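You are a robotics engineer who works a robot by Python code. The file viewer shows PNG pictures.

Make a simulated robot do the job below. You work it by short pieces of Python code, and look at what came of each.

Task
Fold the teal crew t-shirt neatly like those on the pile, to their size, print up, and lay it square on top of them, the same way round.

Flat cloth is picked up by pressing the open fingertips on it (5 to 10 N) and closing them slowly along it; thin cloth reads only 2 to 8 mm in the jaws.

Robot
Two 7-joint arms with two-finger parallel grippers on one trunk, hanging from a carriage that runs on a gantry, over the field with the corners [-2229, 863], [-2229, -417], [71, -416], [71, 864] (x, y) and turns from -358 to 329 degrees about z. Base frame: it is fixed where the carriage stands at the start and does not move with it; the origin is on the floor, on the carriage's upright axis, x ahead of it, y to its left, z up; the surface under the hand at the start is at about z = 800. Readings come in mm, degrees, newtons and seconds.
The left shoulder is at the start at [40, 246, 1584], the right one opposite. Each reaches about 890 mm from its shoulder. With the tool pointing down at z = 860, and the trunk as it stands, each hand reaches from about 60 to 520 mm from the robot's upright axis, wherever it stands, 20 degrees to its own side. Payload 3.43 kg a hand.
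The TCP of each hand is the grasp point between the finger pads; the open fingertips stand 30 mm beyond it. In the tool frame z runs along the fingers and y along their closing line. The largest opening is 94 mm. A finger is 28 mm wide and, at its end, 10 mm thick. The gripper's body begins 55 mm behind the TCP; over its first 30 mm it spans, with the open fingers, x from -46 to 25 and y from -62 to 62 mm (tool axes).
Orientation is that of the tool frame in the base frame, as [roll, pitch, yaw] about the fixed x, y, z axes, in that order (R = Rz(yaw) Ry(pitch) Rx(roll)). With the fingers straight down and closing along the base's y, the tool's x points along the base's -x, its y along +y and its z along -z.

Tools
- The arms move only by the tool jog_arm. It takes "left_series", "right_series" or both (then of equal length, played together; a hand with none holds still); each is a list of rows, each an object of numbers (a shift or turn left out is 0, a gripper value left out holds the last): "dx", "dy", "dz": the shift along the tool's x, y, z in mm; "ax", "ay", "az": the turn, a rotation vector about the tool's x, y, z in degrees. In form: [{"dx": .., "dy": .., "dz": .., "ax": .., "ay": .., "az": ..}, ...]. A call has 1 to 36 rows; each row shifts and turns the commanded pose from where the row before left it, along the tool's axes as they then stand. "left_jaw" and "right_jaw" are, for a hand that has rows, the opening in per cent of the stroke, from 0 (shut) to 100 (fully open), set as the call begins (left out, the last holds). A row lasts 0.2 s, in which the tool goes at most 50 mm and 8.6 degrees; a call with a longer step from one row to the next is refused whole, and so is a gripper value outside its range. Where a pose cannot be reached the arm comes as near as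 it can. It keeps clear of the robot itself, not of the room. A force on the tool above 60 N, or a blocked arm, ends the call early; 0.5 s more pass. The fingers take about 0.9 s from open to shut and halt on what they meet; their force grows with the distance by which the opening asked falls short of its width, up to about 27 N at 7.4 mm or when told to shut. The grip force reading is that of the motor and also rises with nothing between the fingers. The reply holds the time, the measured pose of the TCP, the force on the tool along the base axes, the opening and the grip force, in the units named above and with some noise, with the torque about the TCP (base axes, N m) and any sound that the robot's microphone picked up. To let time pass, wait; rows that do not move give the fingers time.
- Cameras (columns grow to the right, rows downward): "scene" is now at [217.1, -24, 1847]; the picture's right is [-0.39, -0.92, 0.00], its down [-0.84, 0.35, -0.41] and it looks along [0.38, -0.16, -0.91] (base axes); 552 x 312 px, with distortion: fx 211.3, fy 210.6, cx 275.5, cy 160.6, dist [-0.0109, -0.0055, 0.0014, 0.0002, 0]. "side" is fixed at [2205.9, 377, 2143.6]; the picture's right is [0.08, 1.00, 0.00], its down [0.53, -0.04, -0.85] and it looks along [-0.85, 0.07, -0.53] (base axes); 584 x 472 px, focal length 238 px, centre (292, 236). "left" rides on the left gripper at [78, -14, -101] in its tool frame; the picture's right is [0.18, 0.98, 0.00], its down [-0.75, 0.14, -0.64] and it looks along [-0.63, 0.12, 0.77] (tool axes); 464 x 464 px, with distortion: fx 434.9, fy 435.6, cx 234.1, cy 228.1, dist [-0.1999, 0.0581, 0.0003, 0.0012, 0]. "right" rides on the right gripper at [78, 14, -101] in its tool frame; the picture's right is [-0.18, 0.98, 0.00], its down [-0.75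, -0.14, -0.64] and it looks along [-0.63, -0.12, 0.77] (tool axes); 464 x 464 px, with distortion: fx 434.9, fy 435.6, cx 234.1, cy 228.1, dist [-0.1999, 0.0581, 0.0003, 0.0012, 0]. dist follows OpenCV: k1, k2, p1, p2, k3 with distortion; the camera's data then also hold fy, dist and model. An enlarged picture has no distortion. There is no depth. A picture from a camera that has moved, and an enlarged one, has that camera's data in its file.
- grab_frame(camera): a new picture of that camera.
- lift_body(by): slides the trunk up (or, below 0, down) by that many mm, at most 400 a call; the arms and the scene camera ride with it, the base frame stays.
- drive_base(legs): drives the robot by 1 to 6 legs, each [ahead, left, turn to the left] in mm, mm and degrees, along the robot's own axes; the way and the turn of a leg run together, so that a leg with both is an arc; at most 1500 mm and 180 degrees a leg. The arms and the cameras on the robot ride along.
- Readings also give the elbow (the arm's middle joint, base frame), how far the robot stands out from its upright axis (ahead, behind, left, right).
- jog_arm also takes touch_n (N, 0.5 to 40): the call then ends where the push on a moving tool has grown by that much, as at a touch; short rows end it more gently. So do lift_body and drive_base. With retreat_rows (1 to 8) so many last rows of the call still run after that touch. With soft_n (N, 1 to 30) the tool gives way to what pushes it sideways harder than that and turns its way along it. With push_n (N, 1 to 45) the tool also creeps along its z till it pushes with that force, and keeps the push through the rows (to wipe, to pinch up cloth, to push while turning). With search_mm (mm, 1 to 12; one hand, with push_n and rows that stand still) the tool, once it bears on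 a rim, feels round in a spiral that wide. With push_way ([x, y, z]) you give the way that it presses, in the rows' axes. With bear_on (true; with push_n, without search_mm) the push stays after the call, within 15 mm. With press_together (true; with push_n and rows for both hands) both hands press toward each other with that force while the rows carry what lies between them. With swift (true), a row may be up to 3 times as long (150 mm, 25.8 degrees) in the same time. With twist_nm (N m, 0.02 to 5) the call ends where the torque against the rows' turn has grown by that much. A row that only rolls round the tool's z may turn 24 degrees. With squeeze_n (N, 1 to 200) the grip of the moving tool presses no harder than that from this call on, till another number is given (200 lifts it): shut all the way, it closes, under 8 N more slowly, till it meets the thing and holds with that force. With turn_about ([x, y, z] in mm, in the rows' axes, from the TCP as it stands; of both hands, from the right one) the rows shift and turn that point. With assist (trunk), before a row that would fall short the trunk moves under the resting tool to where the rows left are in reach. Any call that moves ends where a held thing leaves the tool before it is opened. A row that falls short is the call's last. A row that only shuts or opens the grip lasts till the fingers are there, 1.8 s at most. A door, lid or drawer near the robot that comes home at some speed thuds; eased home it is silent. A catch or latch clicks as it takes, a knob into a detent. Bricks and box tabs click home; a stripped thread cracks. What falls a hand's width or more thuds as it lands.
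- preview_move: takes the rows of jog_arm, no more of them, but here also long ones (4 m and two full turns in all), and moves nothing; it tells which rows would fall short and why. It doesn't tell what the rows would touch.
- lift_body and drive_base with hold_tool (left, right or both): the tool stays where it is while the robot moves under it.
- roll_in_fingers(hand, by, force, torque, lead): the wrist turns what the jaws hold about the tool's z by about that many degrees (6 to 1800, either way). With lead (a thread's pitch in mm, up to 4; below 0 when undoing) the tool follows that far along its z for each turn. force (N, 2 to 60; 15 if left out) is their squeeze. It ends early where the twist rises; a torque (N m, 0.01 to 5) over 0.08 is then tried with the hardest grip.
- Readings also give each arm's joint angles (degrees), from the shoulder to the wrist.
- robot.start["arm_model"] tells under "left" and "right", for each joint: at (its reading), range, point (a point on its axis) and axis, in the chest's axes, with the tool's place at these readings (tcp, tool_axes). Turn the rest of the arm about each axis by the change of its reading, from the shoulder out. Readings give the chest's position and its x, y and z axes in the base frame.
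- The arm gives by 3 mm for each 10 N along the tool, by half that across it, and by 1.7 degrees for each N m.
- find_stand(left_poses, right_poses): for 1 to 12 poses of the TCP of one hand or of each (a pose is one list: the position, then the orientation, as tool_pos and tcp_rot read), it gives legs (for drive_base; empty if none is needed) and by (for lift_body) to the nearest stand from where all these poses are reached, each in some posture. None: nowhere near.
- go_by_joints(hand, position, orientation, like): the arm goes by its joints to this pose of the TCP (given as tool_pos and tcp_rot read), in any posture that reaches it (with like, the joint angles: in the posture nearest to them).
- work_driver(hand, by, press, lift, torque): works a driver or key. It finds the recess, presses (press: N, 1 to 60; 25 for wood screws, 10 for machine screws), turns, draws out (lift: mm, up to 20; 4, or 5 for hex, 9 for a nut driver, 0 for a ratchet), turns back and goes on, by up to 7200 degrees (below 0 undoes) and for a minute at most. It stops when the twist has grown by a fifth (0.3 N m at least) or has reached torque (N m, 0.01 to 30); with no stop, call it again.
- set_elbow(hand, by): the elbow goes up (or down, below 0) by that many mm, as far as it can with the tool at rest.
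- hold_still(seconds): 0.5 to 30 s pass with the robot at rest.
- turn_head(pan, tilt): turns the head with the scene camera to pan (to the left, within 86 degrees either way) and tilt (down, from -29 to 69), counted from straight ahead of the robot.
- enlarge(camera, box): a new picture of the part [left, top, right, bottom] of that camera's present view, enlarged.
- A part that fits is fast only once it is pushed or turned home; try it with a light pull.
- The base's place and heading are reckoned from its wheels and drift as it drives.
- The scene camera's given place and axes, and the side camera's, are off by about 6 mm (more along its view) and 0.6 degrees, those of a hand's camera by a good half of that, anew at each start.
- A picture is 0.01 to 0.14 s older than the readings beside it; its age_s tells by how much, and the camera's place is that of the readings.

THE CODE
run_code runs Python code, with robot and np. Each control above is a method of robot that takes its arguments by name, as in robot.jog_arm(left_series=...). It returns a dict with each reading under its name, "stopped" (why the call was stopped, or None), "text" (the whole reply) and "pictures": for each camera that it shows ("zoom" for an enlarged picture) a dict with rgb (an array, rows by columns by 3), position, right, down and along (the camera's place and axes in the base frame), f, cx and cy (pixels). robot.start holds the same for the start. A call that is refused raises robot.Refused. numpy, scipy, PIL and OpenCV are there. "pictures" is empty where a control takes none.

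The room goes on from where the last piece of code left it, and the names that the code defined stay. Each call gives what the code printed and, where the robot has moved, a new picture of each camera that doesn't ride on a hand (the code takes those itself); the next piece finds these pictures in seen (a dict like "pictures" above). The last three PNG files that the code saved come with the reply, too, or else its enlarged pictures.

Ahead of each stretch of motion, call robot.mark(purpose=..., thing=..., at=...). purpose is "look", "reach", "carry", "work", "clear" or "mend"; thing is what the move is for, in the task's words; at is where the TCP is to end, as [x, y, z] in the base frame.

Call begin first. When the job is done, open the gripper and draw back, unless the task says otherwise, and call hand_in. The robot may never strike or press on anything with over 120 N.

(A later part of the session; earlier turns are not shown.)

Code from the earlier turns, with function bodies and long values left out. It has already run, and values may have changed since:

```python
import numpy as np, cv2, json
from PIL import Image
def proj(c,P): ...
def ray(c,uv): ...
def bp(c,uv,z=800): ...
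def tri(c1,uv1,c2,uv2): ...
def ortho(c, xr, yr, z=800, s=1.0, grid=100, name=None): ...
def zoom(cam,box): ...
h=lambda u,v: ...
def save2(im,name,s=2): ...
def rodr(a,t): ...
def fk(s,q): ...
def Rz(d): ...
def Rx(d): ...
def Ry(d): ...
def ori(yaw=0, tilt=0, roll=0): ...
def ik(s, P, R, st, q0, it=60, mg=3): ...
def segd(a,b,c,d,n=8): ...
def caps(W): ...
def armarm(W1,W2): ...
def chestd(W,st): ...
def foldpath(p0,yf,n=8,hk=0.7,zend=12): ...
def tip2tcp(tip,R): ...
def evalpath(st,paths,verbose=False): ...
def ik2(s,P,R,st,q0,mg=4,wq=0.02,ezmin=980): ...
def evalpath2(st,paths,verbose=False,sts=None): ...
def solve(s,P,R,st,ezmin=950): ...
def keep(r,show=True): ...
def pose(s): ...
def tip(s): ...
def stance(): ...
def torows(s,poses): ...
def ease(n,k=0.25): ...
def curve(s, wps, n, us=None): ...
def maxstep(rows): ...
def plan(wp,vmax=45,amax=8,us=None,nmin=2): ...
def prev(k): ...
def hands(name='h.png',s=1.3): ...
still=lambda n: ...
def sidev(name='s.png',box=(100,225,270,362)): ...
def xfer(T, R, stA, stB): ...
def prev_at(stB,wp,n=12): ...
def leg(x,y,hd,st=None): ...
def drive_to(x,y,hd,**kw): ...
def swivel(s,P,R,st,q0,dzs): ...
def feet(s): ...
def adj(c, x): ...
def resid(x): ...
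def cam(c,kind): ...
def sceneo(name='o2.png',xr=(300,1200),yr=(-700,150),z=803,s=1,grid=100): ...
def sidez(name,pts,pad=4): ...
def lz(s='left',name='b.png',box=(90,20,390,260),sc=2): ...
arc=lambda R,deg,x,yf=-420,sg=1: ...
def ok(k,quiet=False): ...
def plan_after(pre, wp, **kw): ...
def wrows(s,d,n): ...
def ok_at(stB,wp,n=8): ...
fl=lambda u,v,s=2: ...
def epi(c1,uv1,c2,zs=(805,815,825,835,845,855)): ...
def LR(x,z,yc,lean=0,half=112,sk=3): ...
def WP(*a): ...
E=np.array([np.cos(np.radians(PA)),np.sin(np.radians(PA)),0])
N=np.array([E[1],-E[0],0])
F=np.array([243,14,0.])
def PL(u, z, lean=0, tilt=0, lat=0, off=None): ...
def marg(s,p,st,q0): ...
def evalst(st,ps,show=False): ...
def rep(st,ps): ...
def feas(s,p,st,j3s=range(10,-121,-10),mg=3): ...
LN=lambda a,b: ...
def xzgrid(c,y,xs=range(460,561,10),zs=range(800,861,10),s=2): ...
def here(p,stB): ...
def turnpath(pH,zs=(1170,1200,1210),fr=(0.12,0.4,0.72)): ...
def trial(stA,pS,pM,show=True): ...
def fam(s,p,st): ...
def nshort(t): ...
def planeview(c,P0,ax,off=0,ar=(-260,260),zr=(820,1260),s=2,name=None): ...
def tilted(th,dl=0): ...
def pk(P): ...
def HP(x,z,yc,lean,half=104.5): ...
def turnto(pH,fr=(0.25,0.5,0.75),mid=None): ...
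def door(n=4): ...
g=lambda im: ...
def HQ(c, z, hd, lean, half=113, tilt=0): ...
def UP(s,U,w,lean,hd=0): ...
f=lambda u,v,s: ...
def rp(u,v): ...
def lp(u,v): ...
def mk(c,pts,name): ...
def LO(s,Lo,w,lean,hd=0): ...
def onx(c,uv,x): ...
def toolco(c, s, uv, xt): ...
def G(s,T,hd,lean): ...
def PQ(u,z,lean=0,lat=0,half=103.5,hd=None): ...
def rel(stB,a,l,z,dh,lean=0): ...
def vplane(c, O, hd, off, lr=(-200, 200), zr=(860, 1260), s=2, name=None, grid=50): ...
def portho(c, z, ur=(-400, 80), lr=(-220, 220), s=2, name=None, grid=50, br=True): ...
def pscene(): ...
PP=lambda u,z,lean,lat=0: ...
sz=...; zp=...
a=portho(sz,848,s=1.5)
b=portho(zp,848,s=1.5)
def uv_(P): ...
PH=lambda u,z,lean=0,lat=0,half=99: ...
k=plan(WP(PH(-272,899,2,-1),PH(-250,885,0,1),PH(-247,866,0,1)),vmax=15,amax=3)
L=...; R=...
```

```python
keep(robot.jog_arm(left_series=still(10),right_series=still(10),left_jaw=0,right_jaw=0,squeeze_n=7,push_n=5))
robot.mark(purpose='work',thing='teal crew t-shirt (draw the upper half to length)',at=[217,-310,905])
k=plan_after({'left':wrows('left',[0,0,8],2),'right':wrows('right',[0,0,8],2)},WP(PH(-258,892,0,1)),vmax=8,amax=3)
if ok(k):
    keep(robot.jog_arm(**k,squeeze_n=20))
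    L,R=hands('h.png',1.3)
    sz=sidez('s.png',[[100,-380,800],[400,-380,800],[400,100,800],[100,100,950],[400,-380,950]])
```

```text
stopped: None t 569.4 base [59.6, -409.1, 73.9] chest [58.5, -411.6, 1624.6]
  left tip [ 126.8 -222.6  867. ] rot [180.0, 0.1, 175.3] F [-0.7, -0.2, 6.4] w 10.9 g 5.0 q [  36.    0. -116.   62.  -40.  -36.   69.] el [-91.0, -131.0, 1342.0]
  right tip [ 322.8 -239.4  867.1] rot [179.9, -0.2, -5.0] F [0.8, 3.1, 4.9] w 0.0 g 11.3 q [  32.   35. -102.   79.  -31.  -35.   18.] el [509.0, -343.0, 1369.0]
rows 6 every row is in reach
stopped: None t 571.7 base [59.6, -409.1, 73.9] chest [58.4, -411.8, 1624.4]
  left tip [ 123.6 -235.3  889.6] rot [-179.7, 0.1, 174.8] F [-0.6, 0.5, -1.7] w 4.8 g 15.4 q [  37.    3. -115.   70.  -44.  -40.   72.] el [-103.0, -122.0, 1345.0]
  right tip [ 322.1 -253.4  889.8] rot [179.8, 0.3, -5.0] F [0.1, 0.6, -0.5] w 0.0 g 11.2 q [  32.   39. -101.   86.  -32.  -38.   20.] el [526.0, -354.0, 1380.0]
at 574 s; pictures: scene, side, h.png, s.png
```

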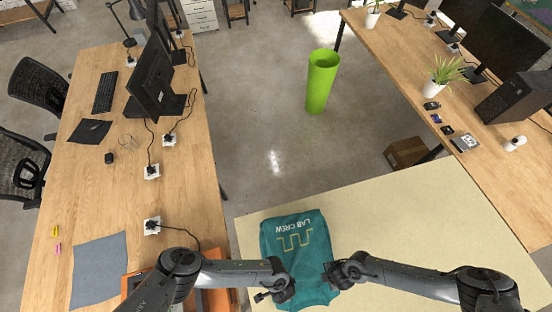

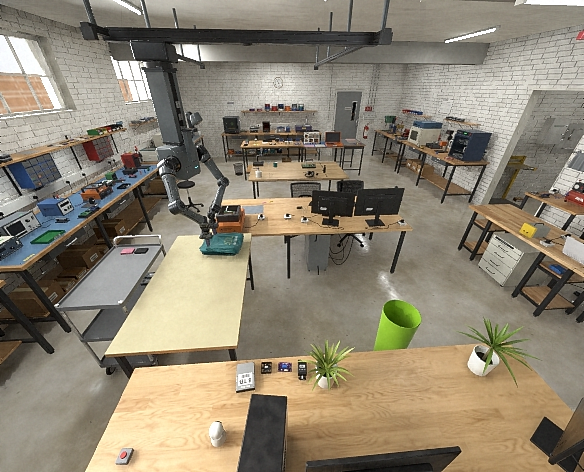

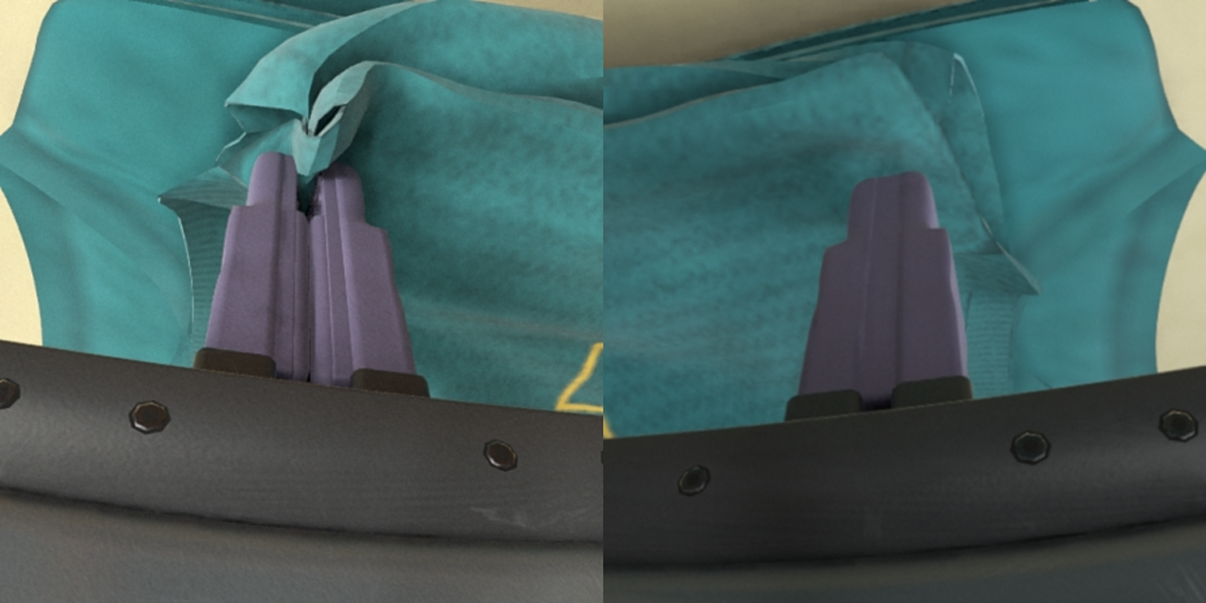

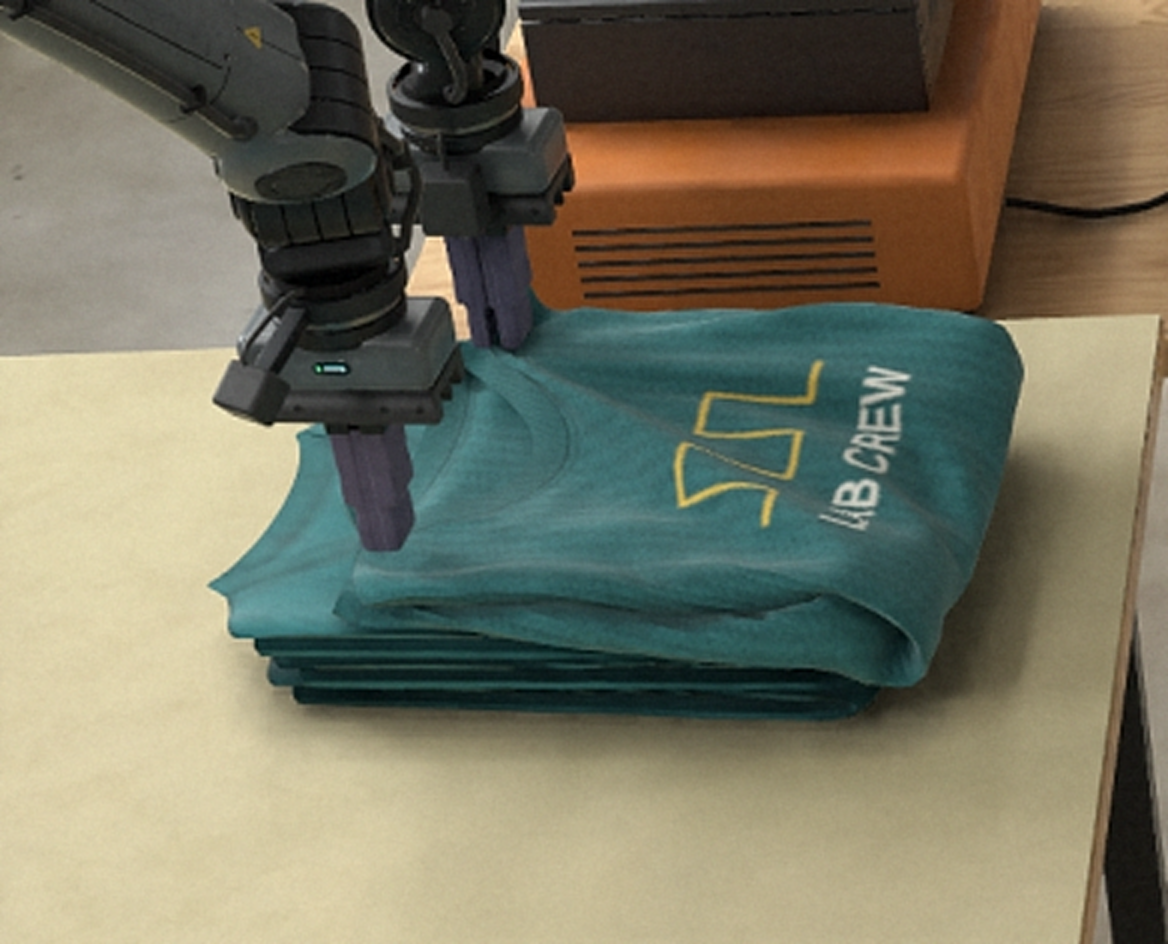

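```python
a=zoom('left',[110,0,350,240]); save2(g(a['rgb']),'a.png',2)
zp=pscene(); portho(zp,872,s=2,name='b.png')
b=zoom('right',[130,0,390,260]); save2(g(b['rgb']),'c.png',2)
```

```text
at 580 s; pictures: a.png, b.png, c.png
```

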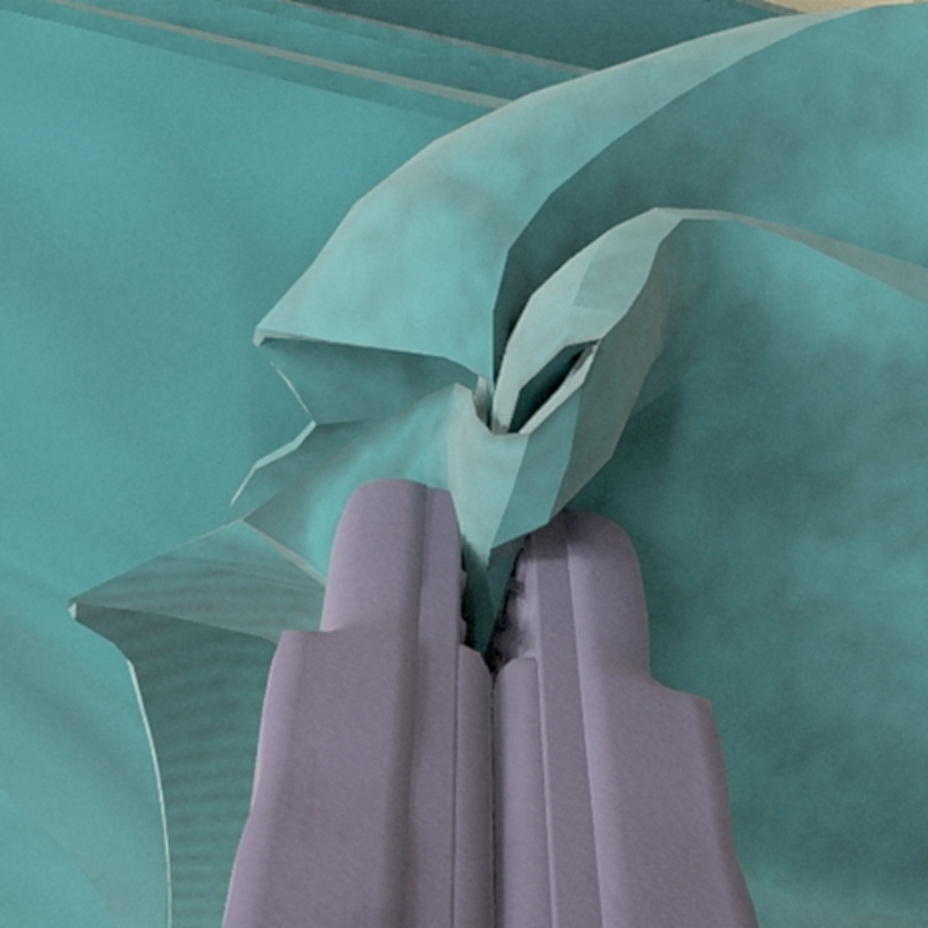

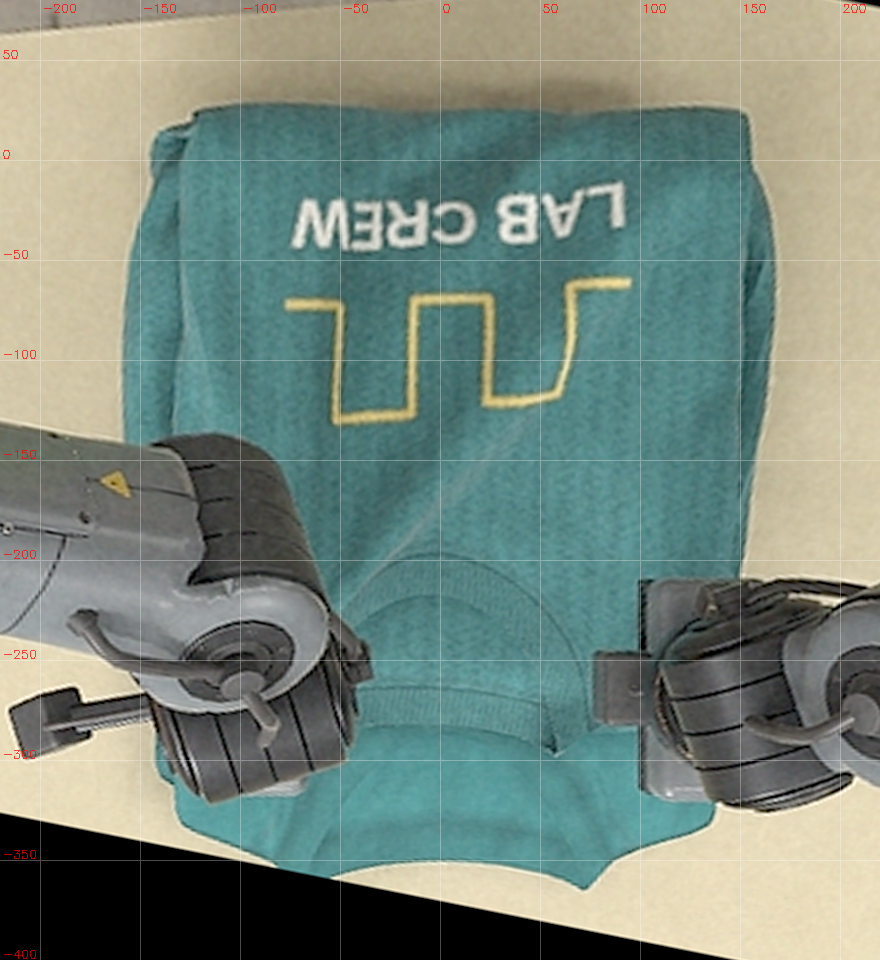

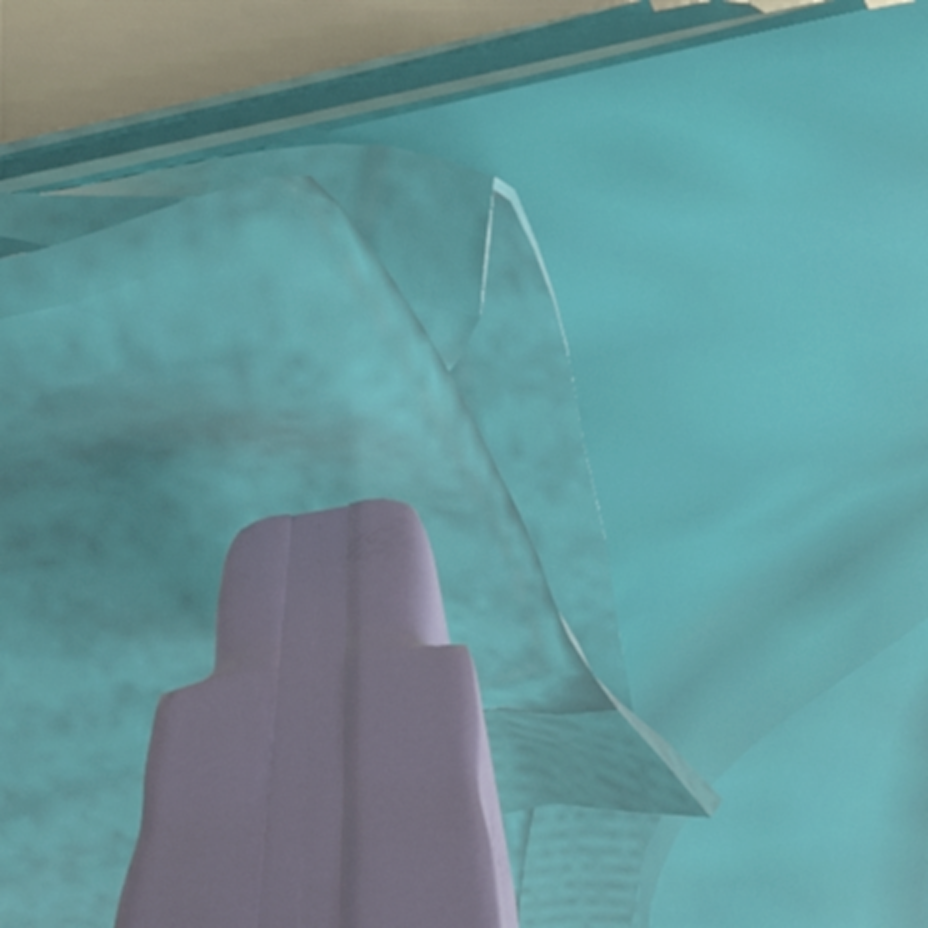

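```python
robot.mark(purpose='mend',thing='teal crew t-shirt (right shoulder of the upper half)',at=[322,-246,897])
k=plan_after({'right':still(1)},{'right':[PH(-251,869,5,0)['right']]},vmax=8,amax=3)
if ok(k):
    keep(robot.jog_arm(**k,right_jaw=31,squeeze_n=200))
    keep(robot.jog_arm(right_series=still(6),push_n=7))
    R=robot.grab_frame(camera='right')['pictures']['right']; R0_=R
    keep(robot.jog_arm(right_series=still(10),right_jaw=0,squeeze_n=8,push_n=7))
    L,R=hands('h.png',1.3); save2(g(R0_['rgb']),'a.png',1.5)
```

```text
rows 5 every row is in reach
stopped: None t 582.0 base [59.6, -409.1, 73.9] chest [58.5, -411.8, 1624.5]
  left tip [ 123.8 -235.5  889.4] rot [-179.7, 0.1, 174.8] F [0.2, 0.3, -1.6] w 4.8 g 16.0 q [  37.    3. -115.   69.  -44.  -40.   72.] el [-102.0, -122.0, 1345.0]
  right tip [ 321.7 -245.7  869.2] rot [-175.3, -0.4, -5.0] F [-0.8, 0.7, 1.2] w 29.1 g 0.0 q [  30.   37. -104.   82.  -21.  -38.   15.] el [517.0, -357.0, 1371.0]
stopped: None t 583.5 base [59.6, -409.1, 73.9] chest [58.5, -411.9, 1624.5]
  left tip [ 123.8 -235.6  889.3] rot [-179.7, 0.1, 174.8] F [0.5, 0.0, -1.7] w 4.8 g 15.2 q [  37.    3. -115.   69.  -44.  -40.   72.] el [-102.0, -122.0, 1345.0]
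  right tip [ 322.  -245.2  866.2] rot [-175.3, -0.4, -5.0] F [-1.8, -0.6, 6.1] w 28.9 g 0.1 q [  30.   37. -104.   82.  -21.  -38.   14.] el [516.0, -357.0, 1370.0]
stopped: None t 590.8 base [59.6, -409.1, 73.9] chest [58.6, -411.8, 1624.5]
  left tip [ 124.  -235.3  889.4] rot [-179.7, 0.1, 174.8] F [0.0, -0.2, -1.2] w 4.8 g 15.8 q [  37.    3. -115.   69.  -44.  -40.   72.] el [-103.0, -122.0, 1345.0]
  right tip [ 321.5 -243.7  866.3] rot [-175.0, -0.3, -5.0] F [0.8, 0.1, 6.7] w 0.0 g 2.6 q [  30.   37. -104.   82.  -21.  -38.   14.] el [515.0, -357.0, 1370.0]
at 592 s; pictures: scene, side, h.png, a.png
```

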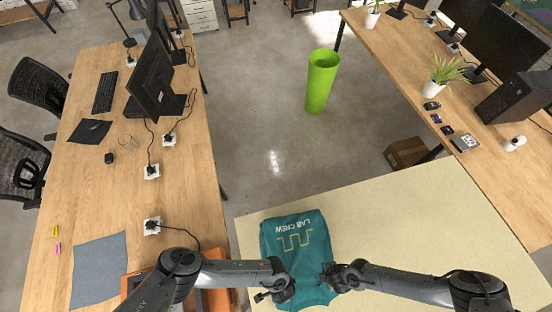

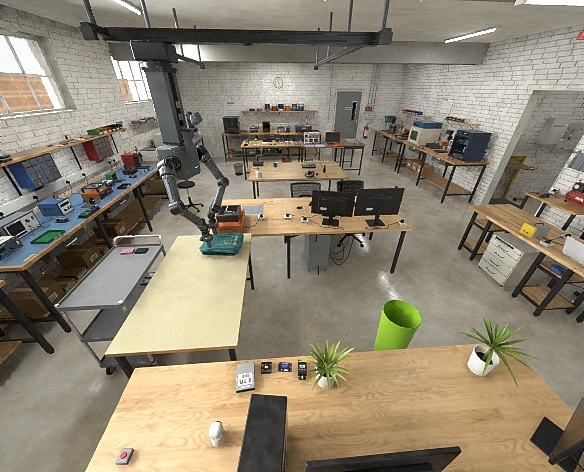

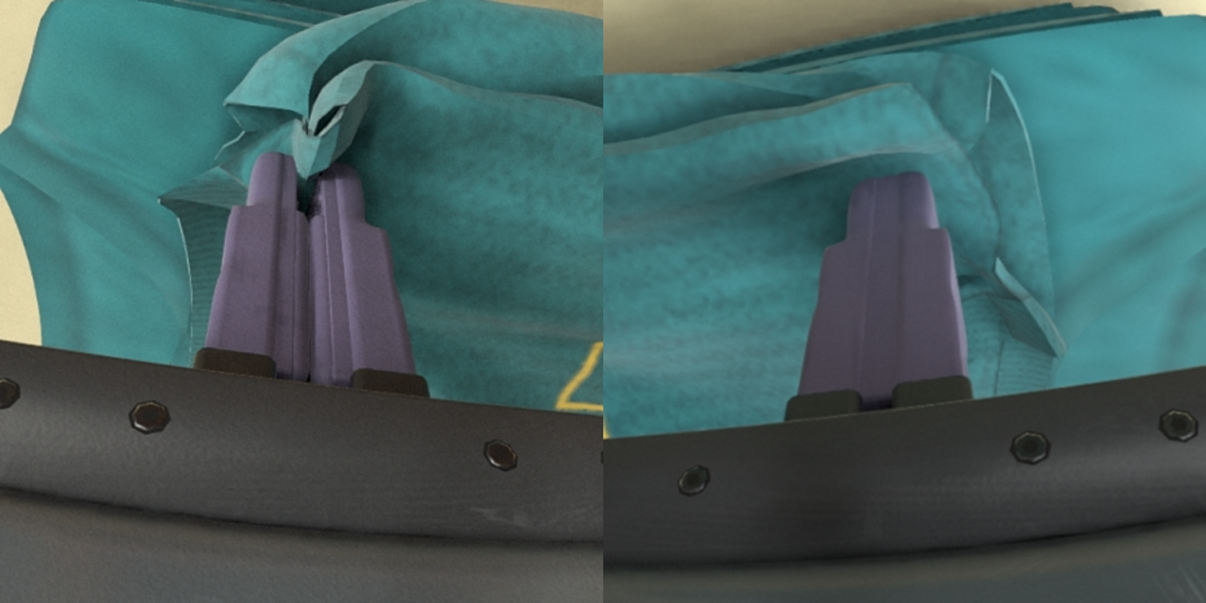

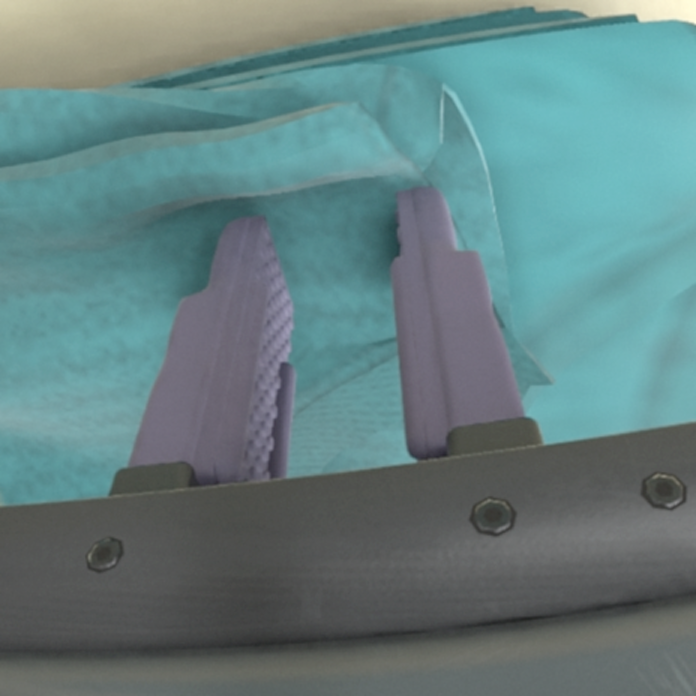

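```python
zp=pscene(); 
s1=sidez('a.png',[[340,-330,850],[340,-190,850],[230,-190,910],[230,-330,910]])
b=zoom('right',[230,100,420,330]); save2(g(b['rgb']),'b.png',2)
p=rp(1062,356)
for z in (862,868,874,880): print(z,uv_(bp(R,[p],z)[0]), uv_(bp(R,[rp(1000,258)],z)[0]), uv_(bp(R,[rp(1045,240)],z)[0]))
portho(zp,872,ur=(-380,-200),lr=(-60,160),s=4,grid=20,name='c.png')
```

```text
862 [-290.5   34.5  862. ] [-273.4   77.8  862. ] [-286.6   82.5  862. ]
868 [-289.9   41.   868. ] [-273.5   82.2  868. ] [-286.1   86.8  868. ]
874 [-289.3   47.4  874. ] [-273.7   86.7  874. ] [-285.7   91.   874. ]
880 [-288.7   53.8  880. ] [-273.9   91.2  880. ] [-285.3   95.3  880. ]
at 597 s; pictures: a.png, b.png, c.png
```

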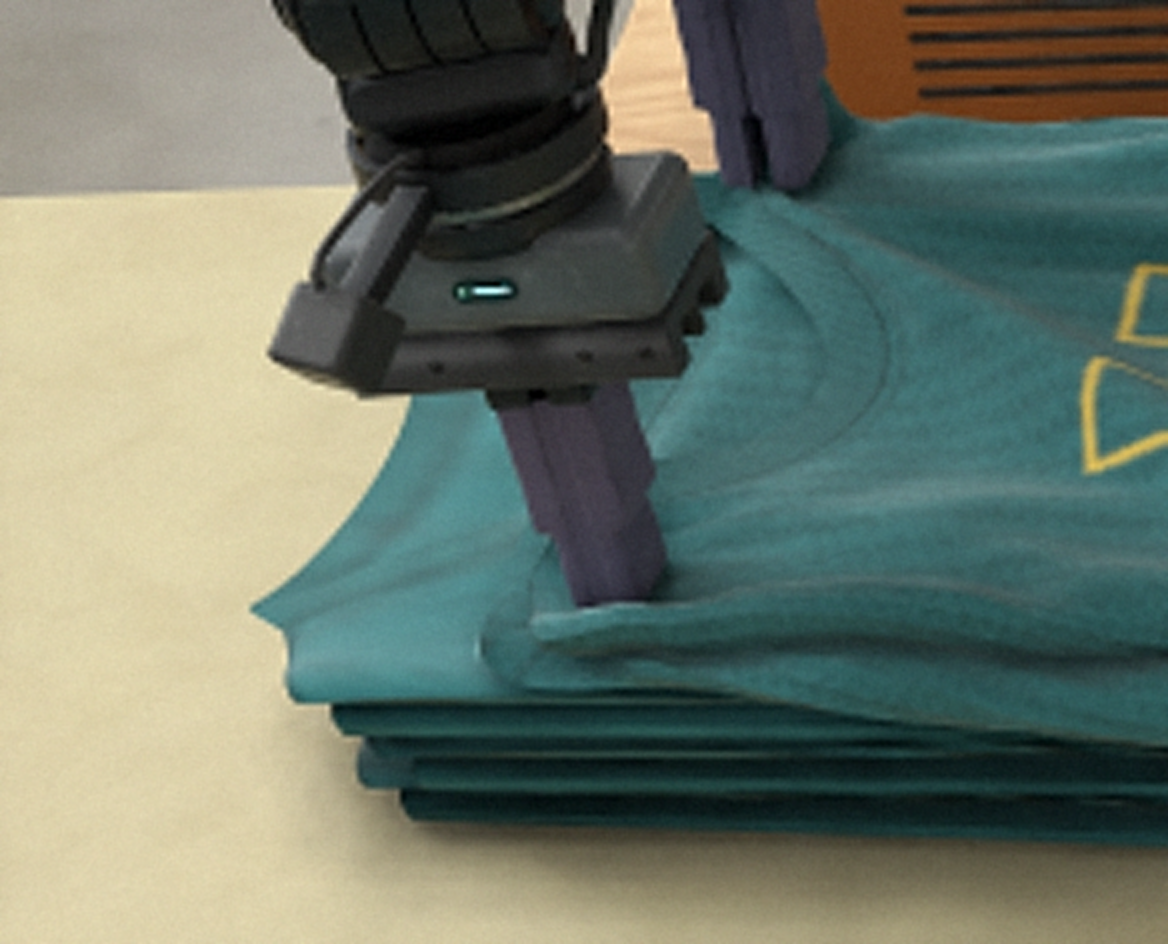

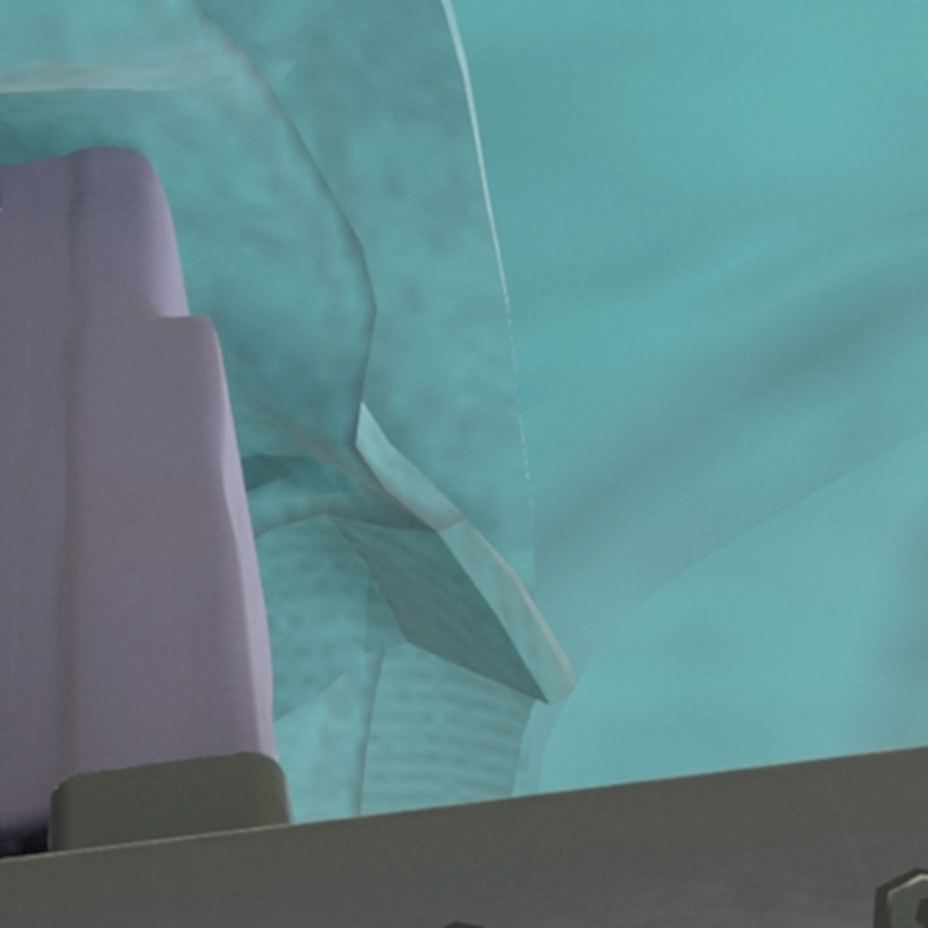

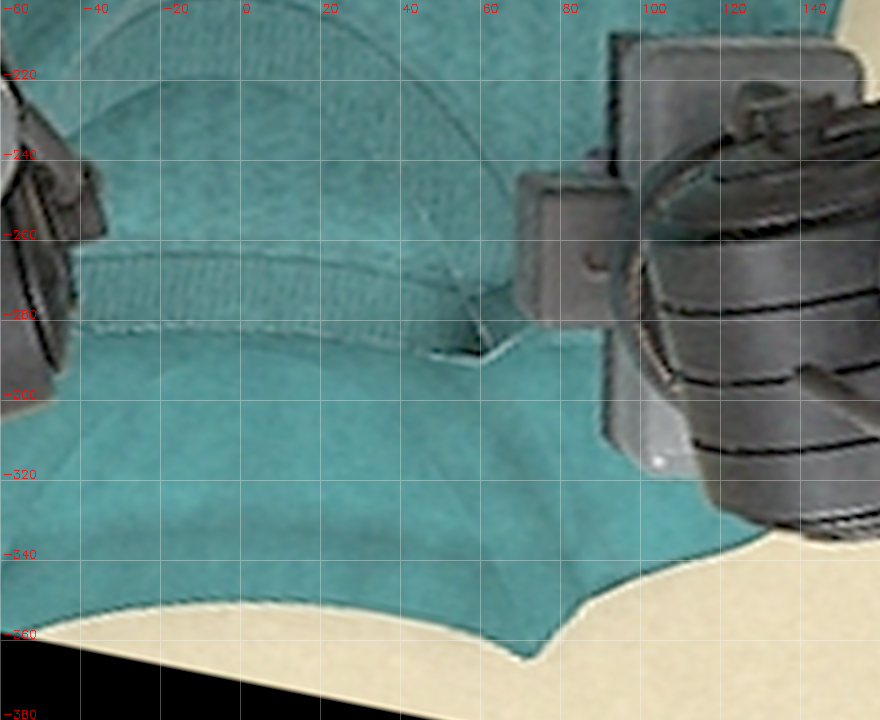

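```python
def PR(s,u,l,z,lean=0,hd=85.0):
    return (F+u*E+l*N+[0,0,z],Rz(hd)@Ry(-lean)@ori(-90 if s=='left' else 90))
robot.mark(purpose='mend',thing='teal crew t-shirt (right collar tip)',at=list((F-273*E+69*N+[0,0,896]).round()))
k=plan({'right':[PR('right',-254,97,886,2),PR('right',-270,76,893,-2),PR('right',-274,69,882,-4),PR('right',-274,69,866,-4)]},vmax=11,amax=3)
k0=wrows('right',[0,0,8],1)
k=plan_after({'right':k0},{'right':[PR('right',-258,92,891,1),PR('right',-272,72,891,-3),PR('right',-274,69,866,-4)]},vmax=11,amax=3)
if ok(k):
    keep(robot.jog_arm(right_series=k['right_series'][:2]),show=False)
    keep(robot.jog_arm(right_series=k['right_series'][2:],right_jaw=53,squeeze_n=200))
    L,R=hands('h.png',1.3)
```

```text
rows 11 every row is in reach
stopped: None t 600.9 base [59.6, -409.1, 73.9] chest [58.8, -411.9, 1624.7]
  left tip [ 124.5 -235.4  889.5] rot [-179.7, 0.1, 174.8] F [0.5, -0.3, -0.2] w 4.8 g 15.7 q [  37.    3. -115.   69.  -44.  -40.   72.] el [-102.0, -122.0, 1345.0]
  right tip [ 290.2 -264.7  867.3] rot [176.2, 0.1, -5.0] F [-0.5, -2.7, 14.6] w 49.0 g 0.1 q [ 29.  32. -99.  79. -36. -37.  21.] el [493.0, -347.0, 1357.0]
at 601 s; pictures: scene, side, h.png
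```

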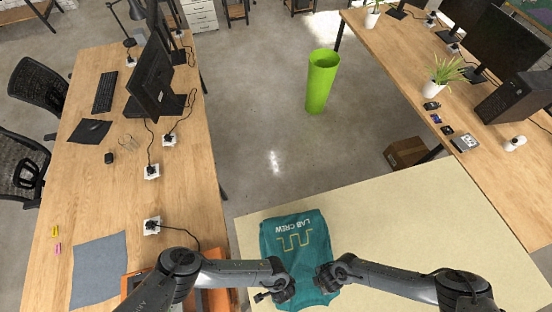

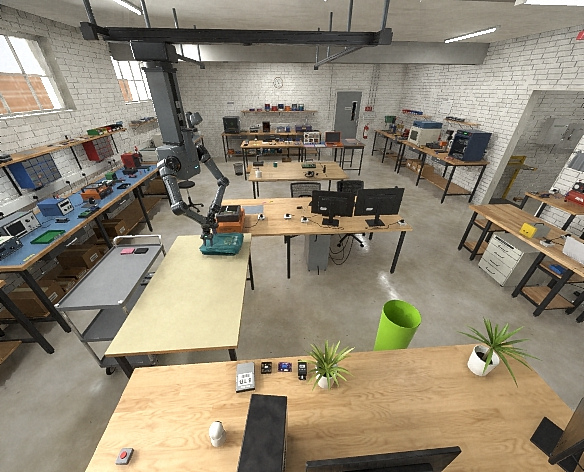

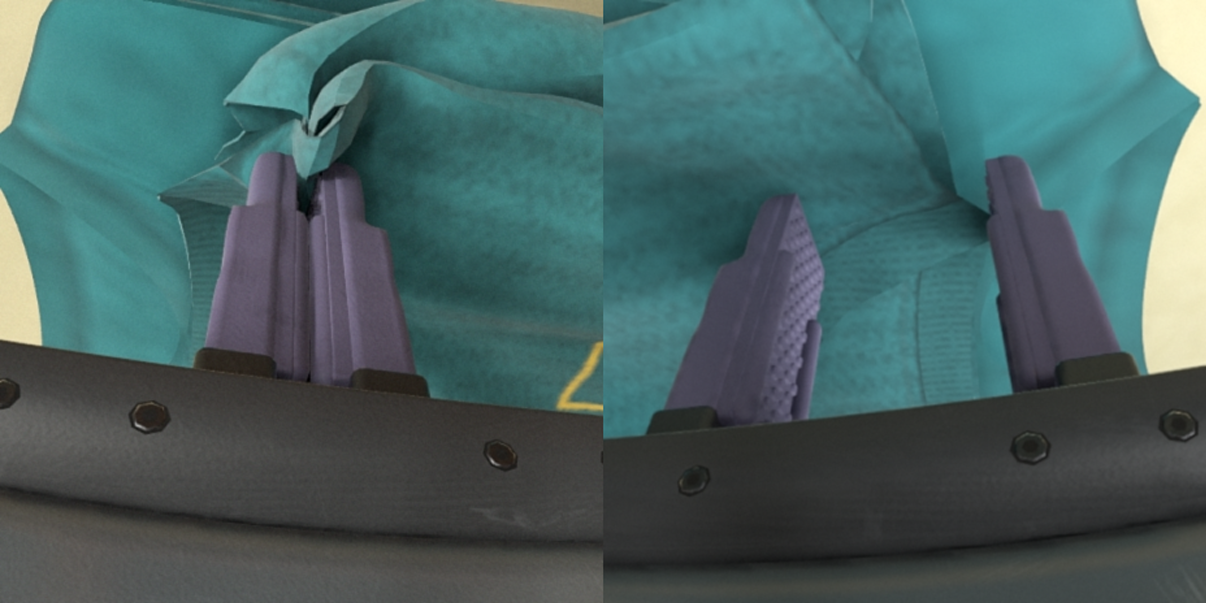

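```python
keep(robot.jog_arm(right_series=wrows('right',[0,0,3.5],2)))
keep(robot.jog_arm(right_series=still(8),right_jaw=0,squeeze_n=15))
L,R=hands('h.png',1.3)
```

```text
stopped: None t 602.2 base [59.6, -409.0, 73.9] chest [58.5, -411.8, 1624.2]
  left tip [ 123.6 -235.2  890.2] rot [-179.7, 0.1, 174.8] F [-0.3, 0.9, -0.4] w 4.8 g 16.0 q [  37.    3. -115.   70.  -44.  -40.   72.] el [-103.0, -122.0, 1345.0]
  right tip [ 290.3 -265.   868.5] rot [176.2, 0.1, -5.0] F [-1.8, -0.5, 5.8] w 49.5 g 0.1 q [ 29.  32. -99.  79. -36. -37.  21.] el [495.0, -348.0, 1357.0]
stopped: None t 606.1 base [59.6, -409.1, 73.9] chest [58.4, -411.8, 1624.4]
  left tip [ 123.3 -235.1  890.1] rot [-179.7, 0.1, 174.8] F [-0.6, 0.9, -0.2] w 4.8 g 15.1 q [  37.    3. -115.   70.  -44.  -40.   72.] el [-103.0, -122.0, 1345.0]
  right tip [ 289.9 -265.   867.2] rot [175.8, 0.5, -5.1] F [-0.6, 0.8, 2.6] w 2.4 g 16.9 q [ 29.  32. -99.  79. -36. -37.  21.] el [494.0, -348.0, 1357.0]
at 606 s; pictures: scene, side, h.png
```

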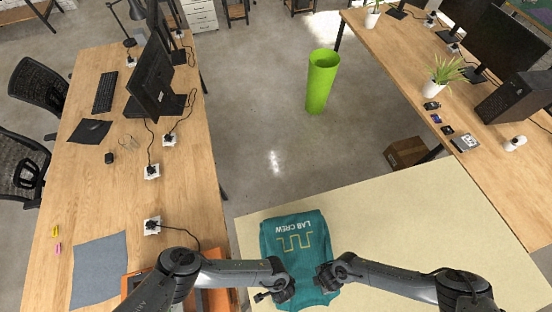

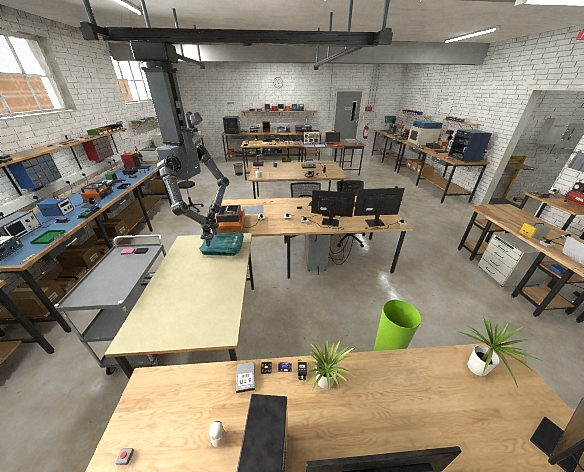

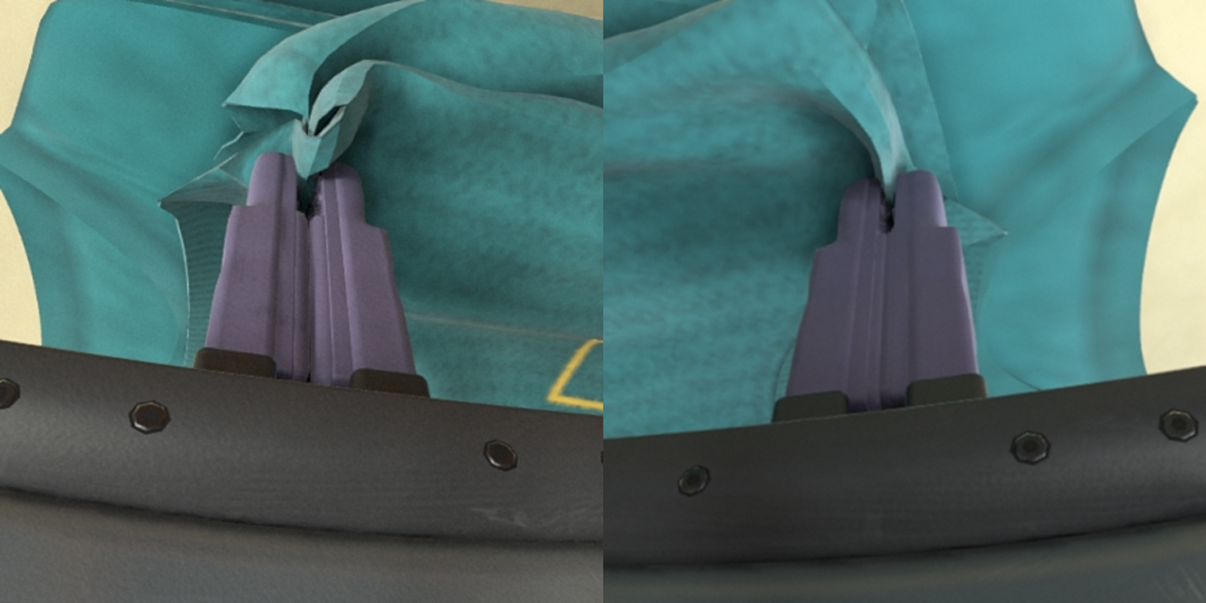

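```python
robot.mark(purpose='work',thing='teal crew t-shirt (draw the upper half to length)',at=list((F-310*E+[0,0,905]).round()))
k=plan({'left':[PR('left',-266,-98,891),PR('left',-283,-98,889)],'right':[PR('right',-277,69,882,-2),PR('right',-292,68,888,0)]},vmax=6,amax=3)
if ok(k):
    keep(robot.jog_arm(**k))
    L,R=hands('h.png',1.3)
    sz=sidez('s.png',[[100,-380,800],[400,-380,800],[400,100,800],[100,100,950],[400,-380,950]])
    zp=pscene(); portho(zp,872,s=2,name='a.png')
```

```text
rows 8 every row is in reach
stopped: None t 608.4 base [59.6, -409.1, 73.9] chest [58.4, -411.7, 1623.9]
  left tip [ 122.9 -260.2  888.4] rot [179.7, -0.3, 174.8] F [1.0, 0.1, -0.2] w 4.8 g 15.5 q [  35.    2. -115.   70.  -44.  -43.   74.] el [-101.0, -134.0, 1338.0]
  right tip [ 287.3 -282.7  888. ] rot [179.9, -0.2, -5.2] F [-0.2, 0.5, -0.4] w 2.4 g 16.8 q [  29.   37. -102.   88.  -30.  -43.   21.] el [515.0, -362.0, 1367.0]
at 609 s; pictures: scene, side, h.png, s.png, a.png
```

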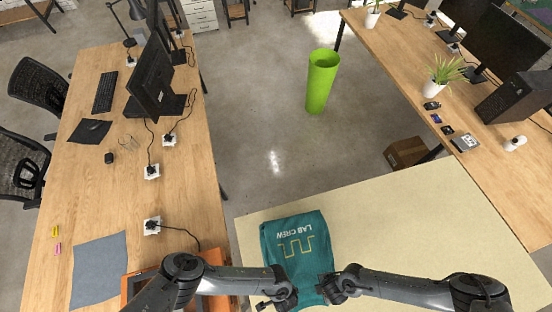

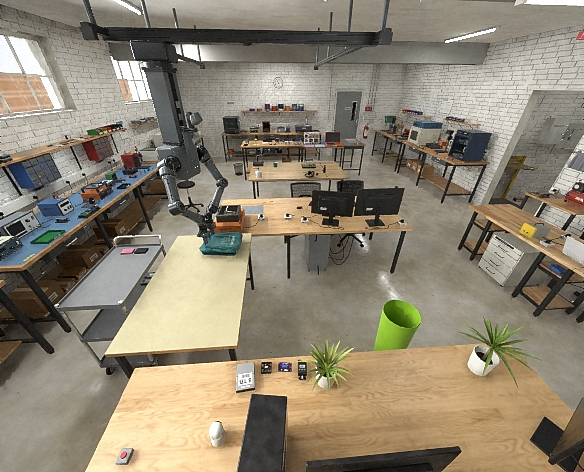

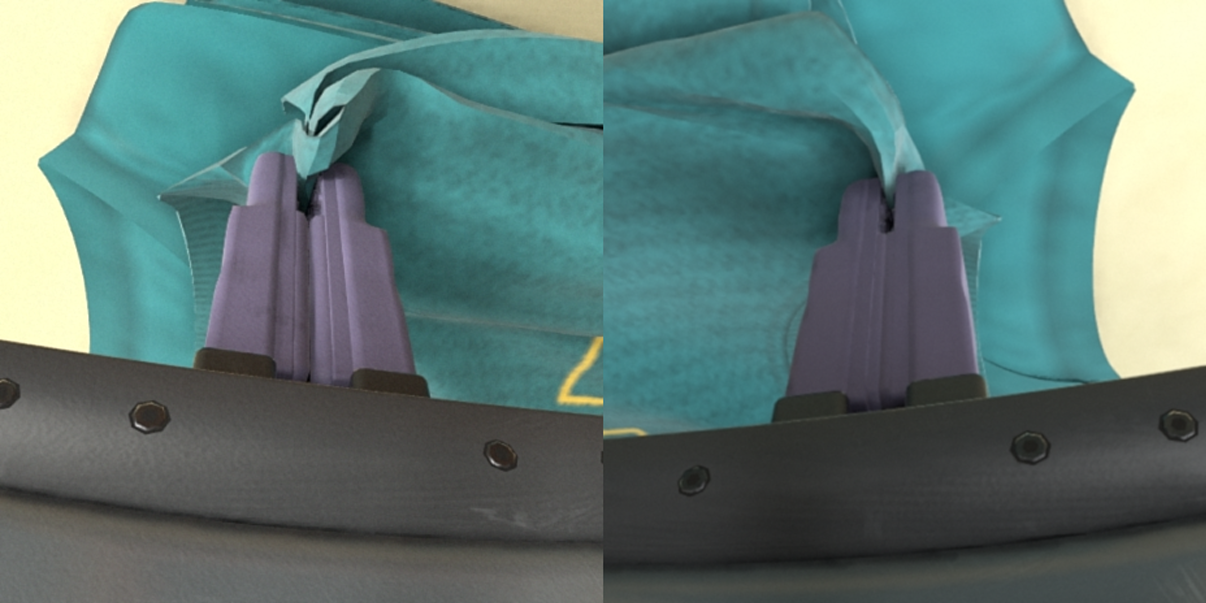

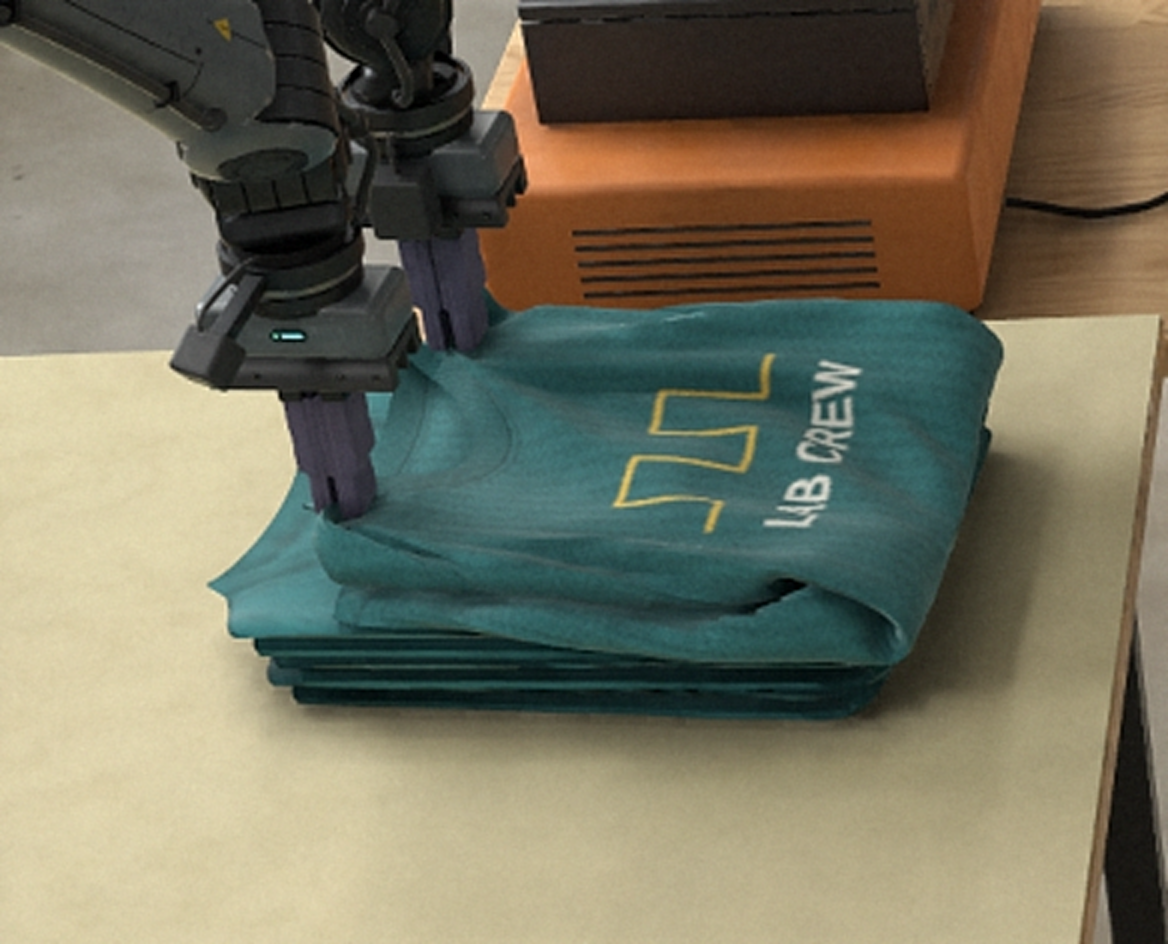

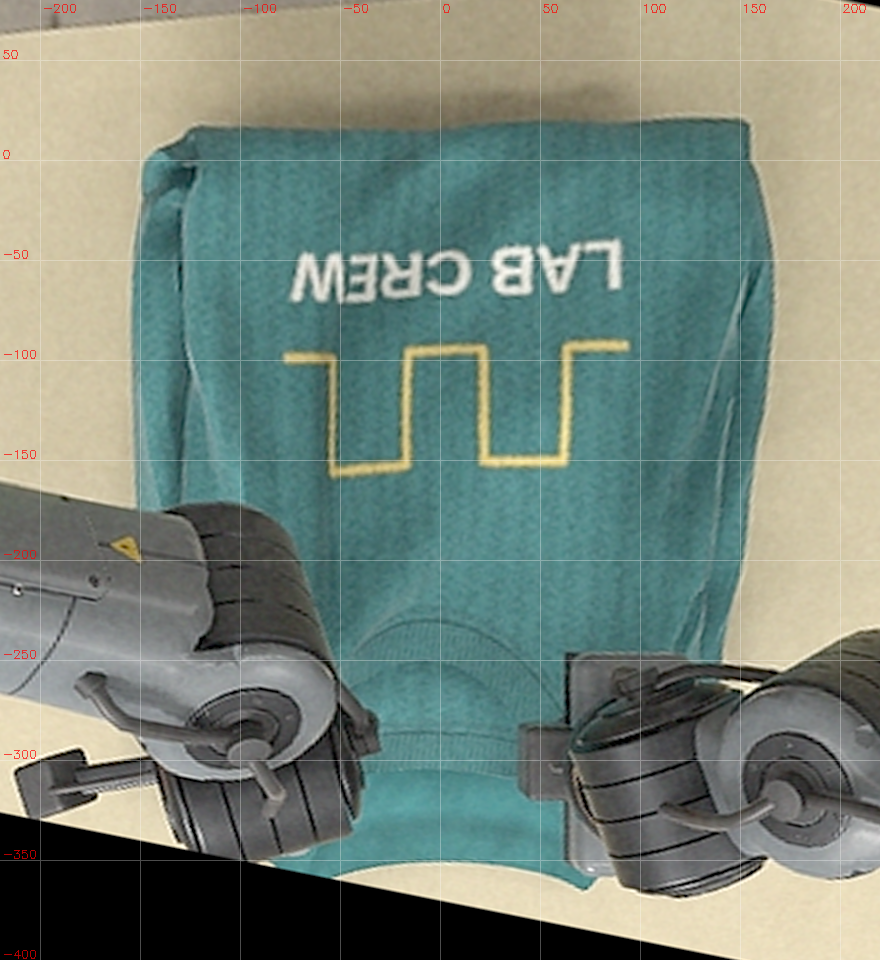

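```python
robot.mark(purpose='work',thing='teal crew t-shirt (draw the upper half to length)',at=list((F-322*E+[0,0,898]).round()))
k=plan({'left':[PR('left',-302,-98,884),PR('left',-315,-99,871)],'right':[PR('right',-314,68,883,0),PR('right',-329,69,869,0)]},vmax=6,amax=3)
if ok(k):
    keep(robot.jog_arm(**k))
    L,R=hands('h.png',1.3)
    sz=sidez('s.png',[[100,-380,800],[400,-380,800],[400,100,800],[100,100,950],[400,-380,950]])
    zp=pscene(); portho(zp,872,s=2,name='a.png')
```

```text
rows 10 every row is in reach
stopped: None t 612.0 base [59.6, -409.1, 73.9] chest [58.4, -411.7, 1623.9]
  left tip [ 119.  -291.7  871.7] rot [-179.9, 0.1, 175.3] F [1.4, 0.4, 0.9] w 4.8 g 15.7 q [  31.    1. -117.   67.  -40.  -44.   72.] el [-98.0, -154.0, 1327.0]
  right tip [ 285.3 -319.2  868.8] rot [-179.8, -0.3, -4.9] F [0.1, 0.6, 1.0] w 2.4 g 16.8 q [  26.   37. -106.   87.  -21.  -43.   17.] el [511.0, -377.0, 1360.0]
at 615 s; pictures: scene, side, h.png, s.png, a.png
```

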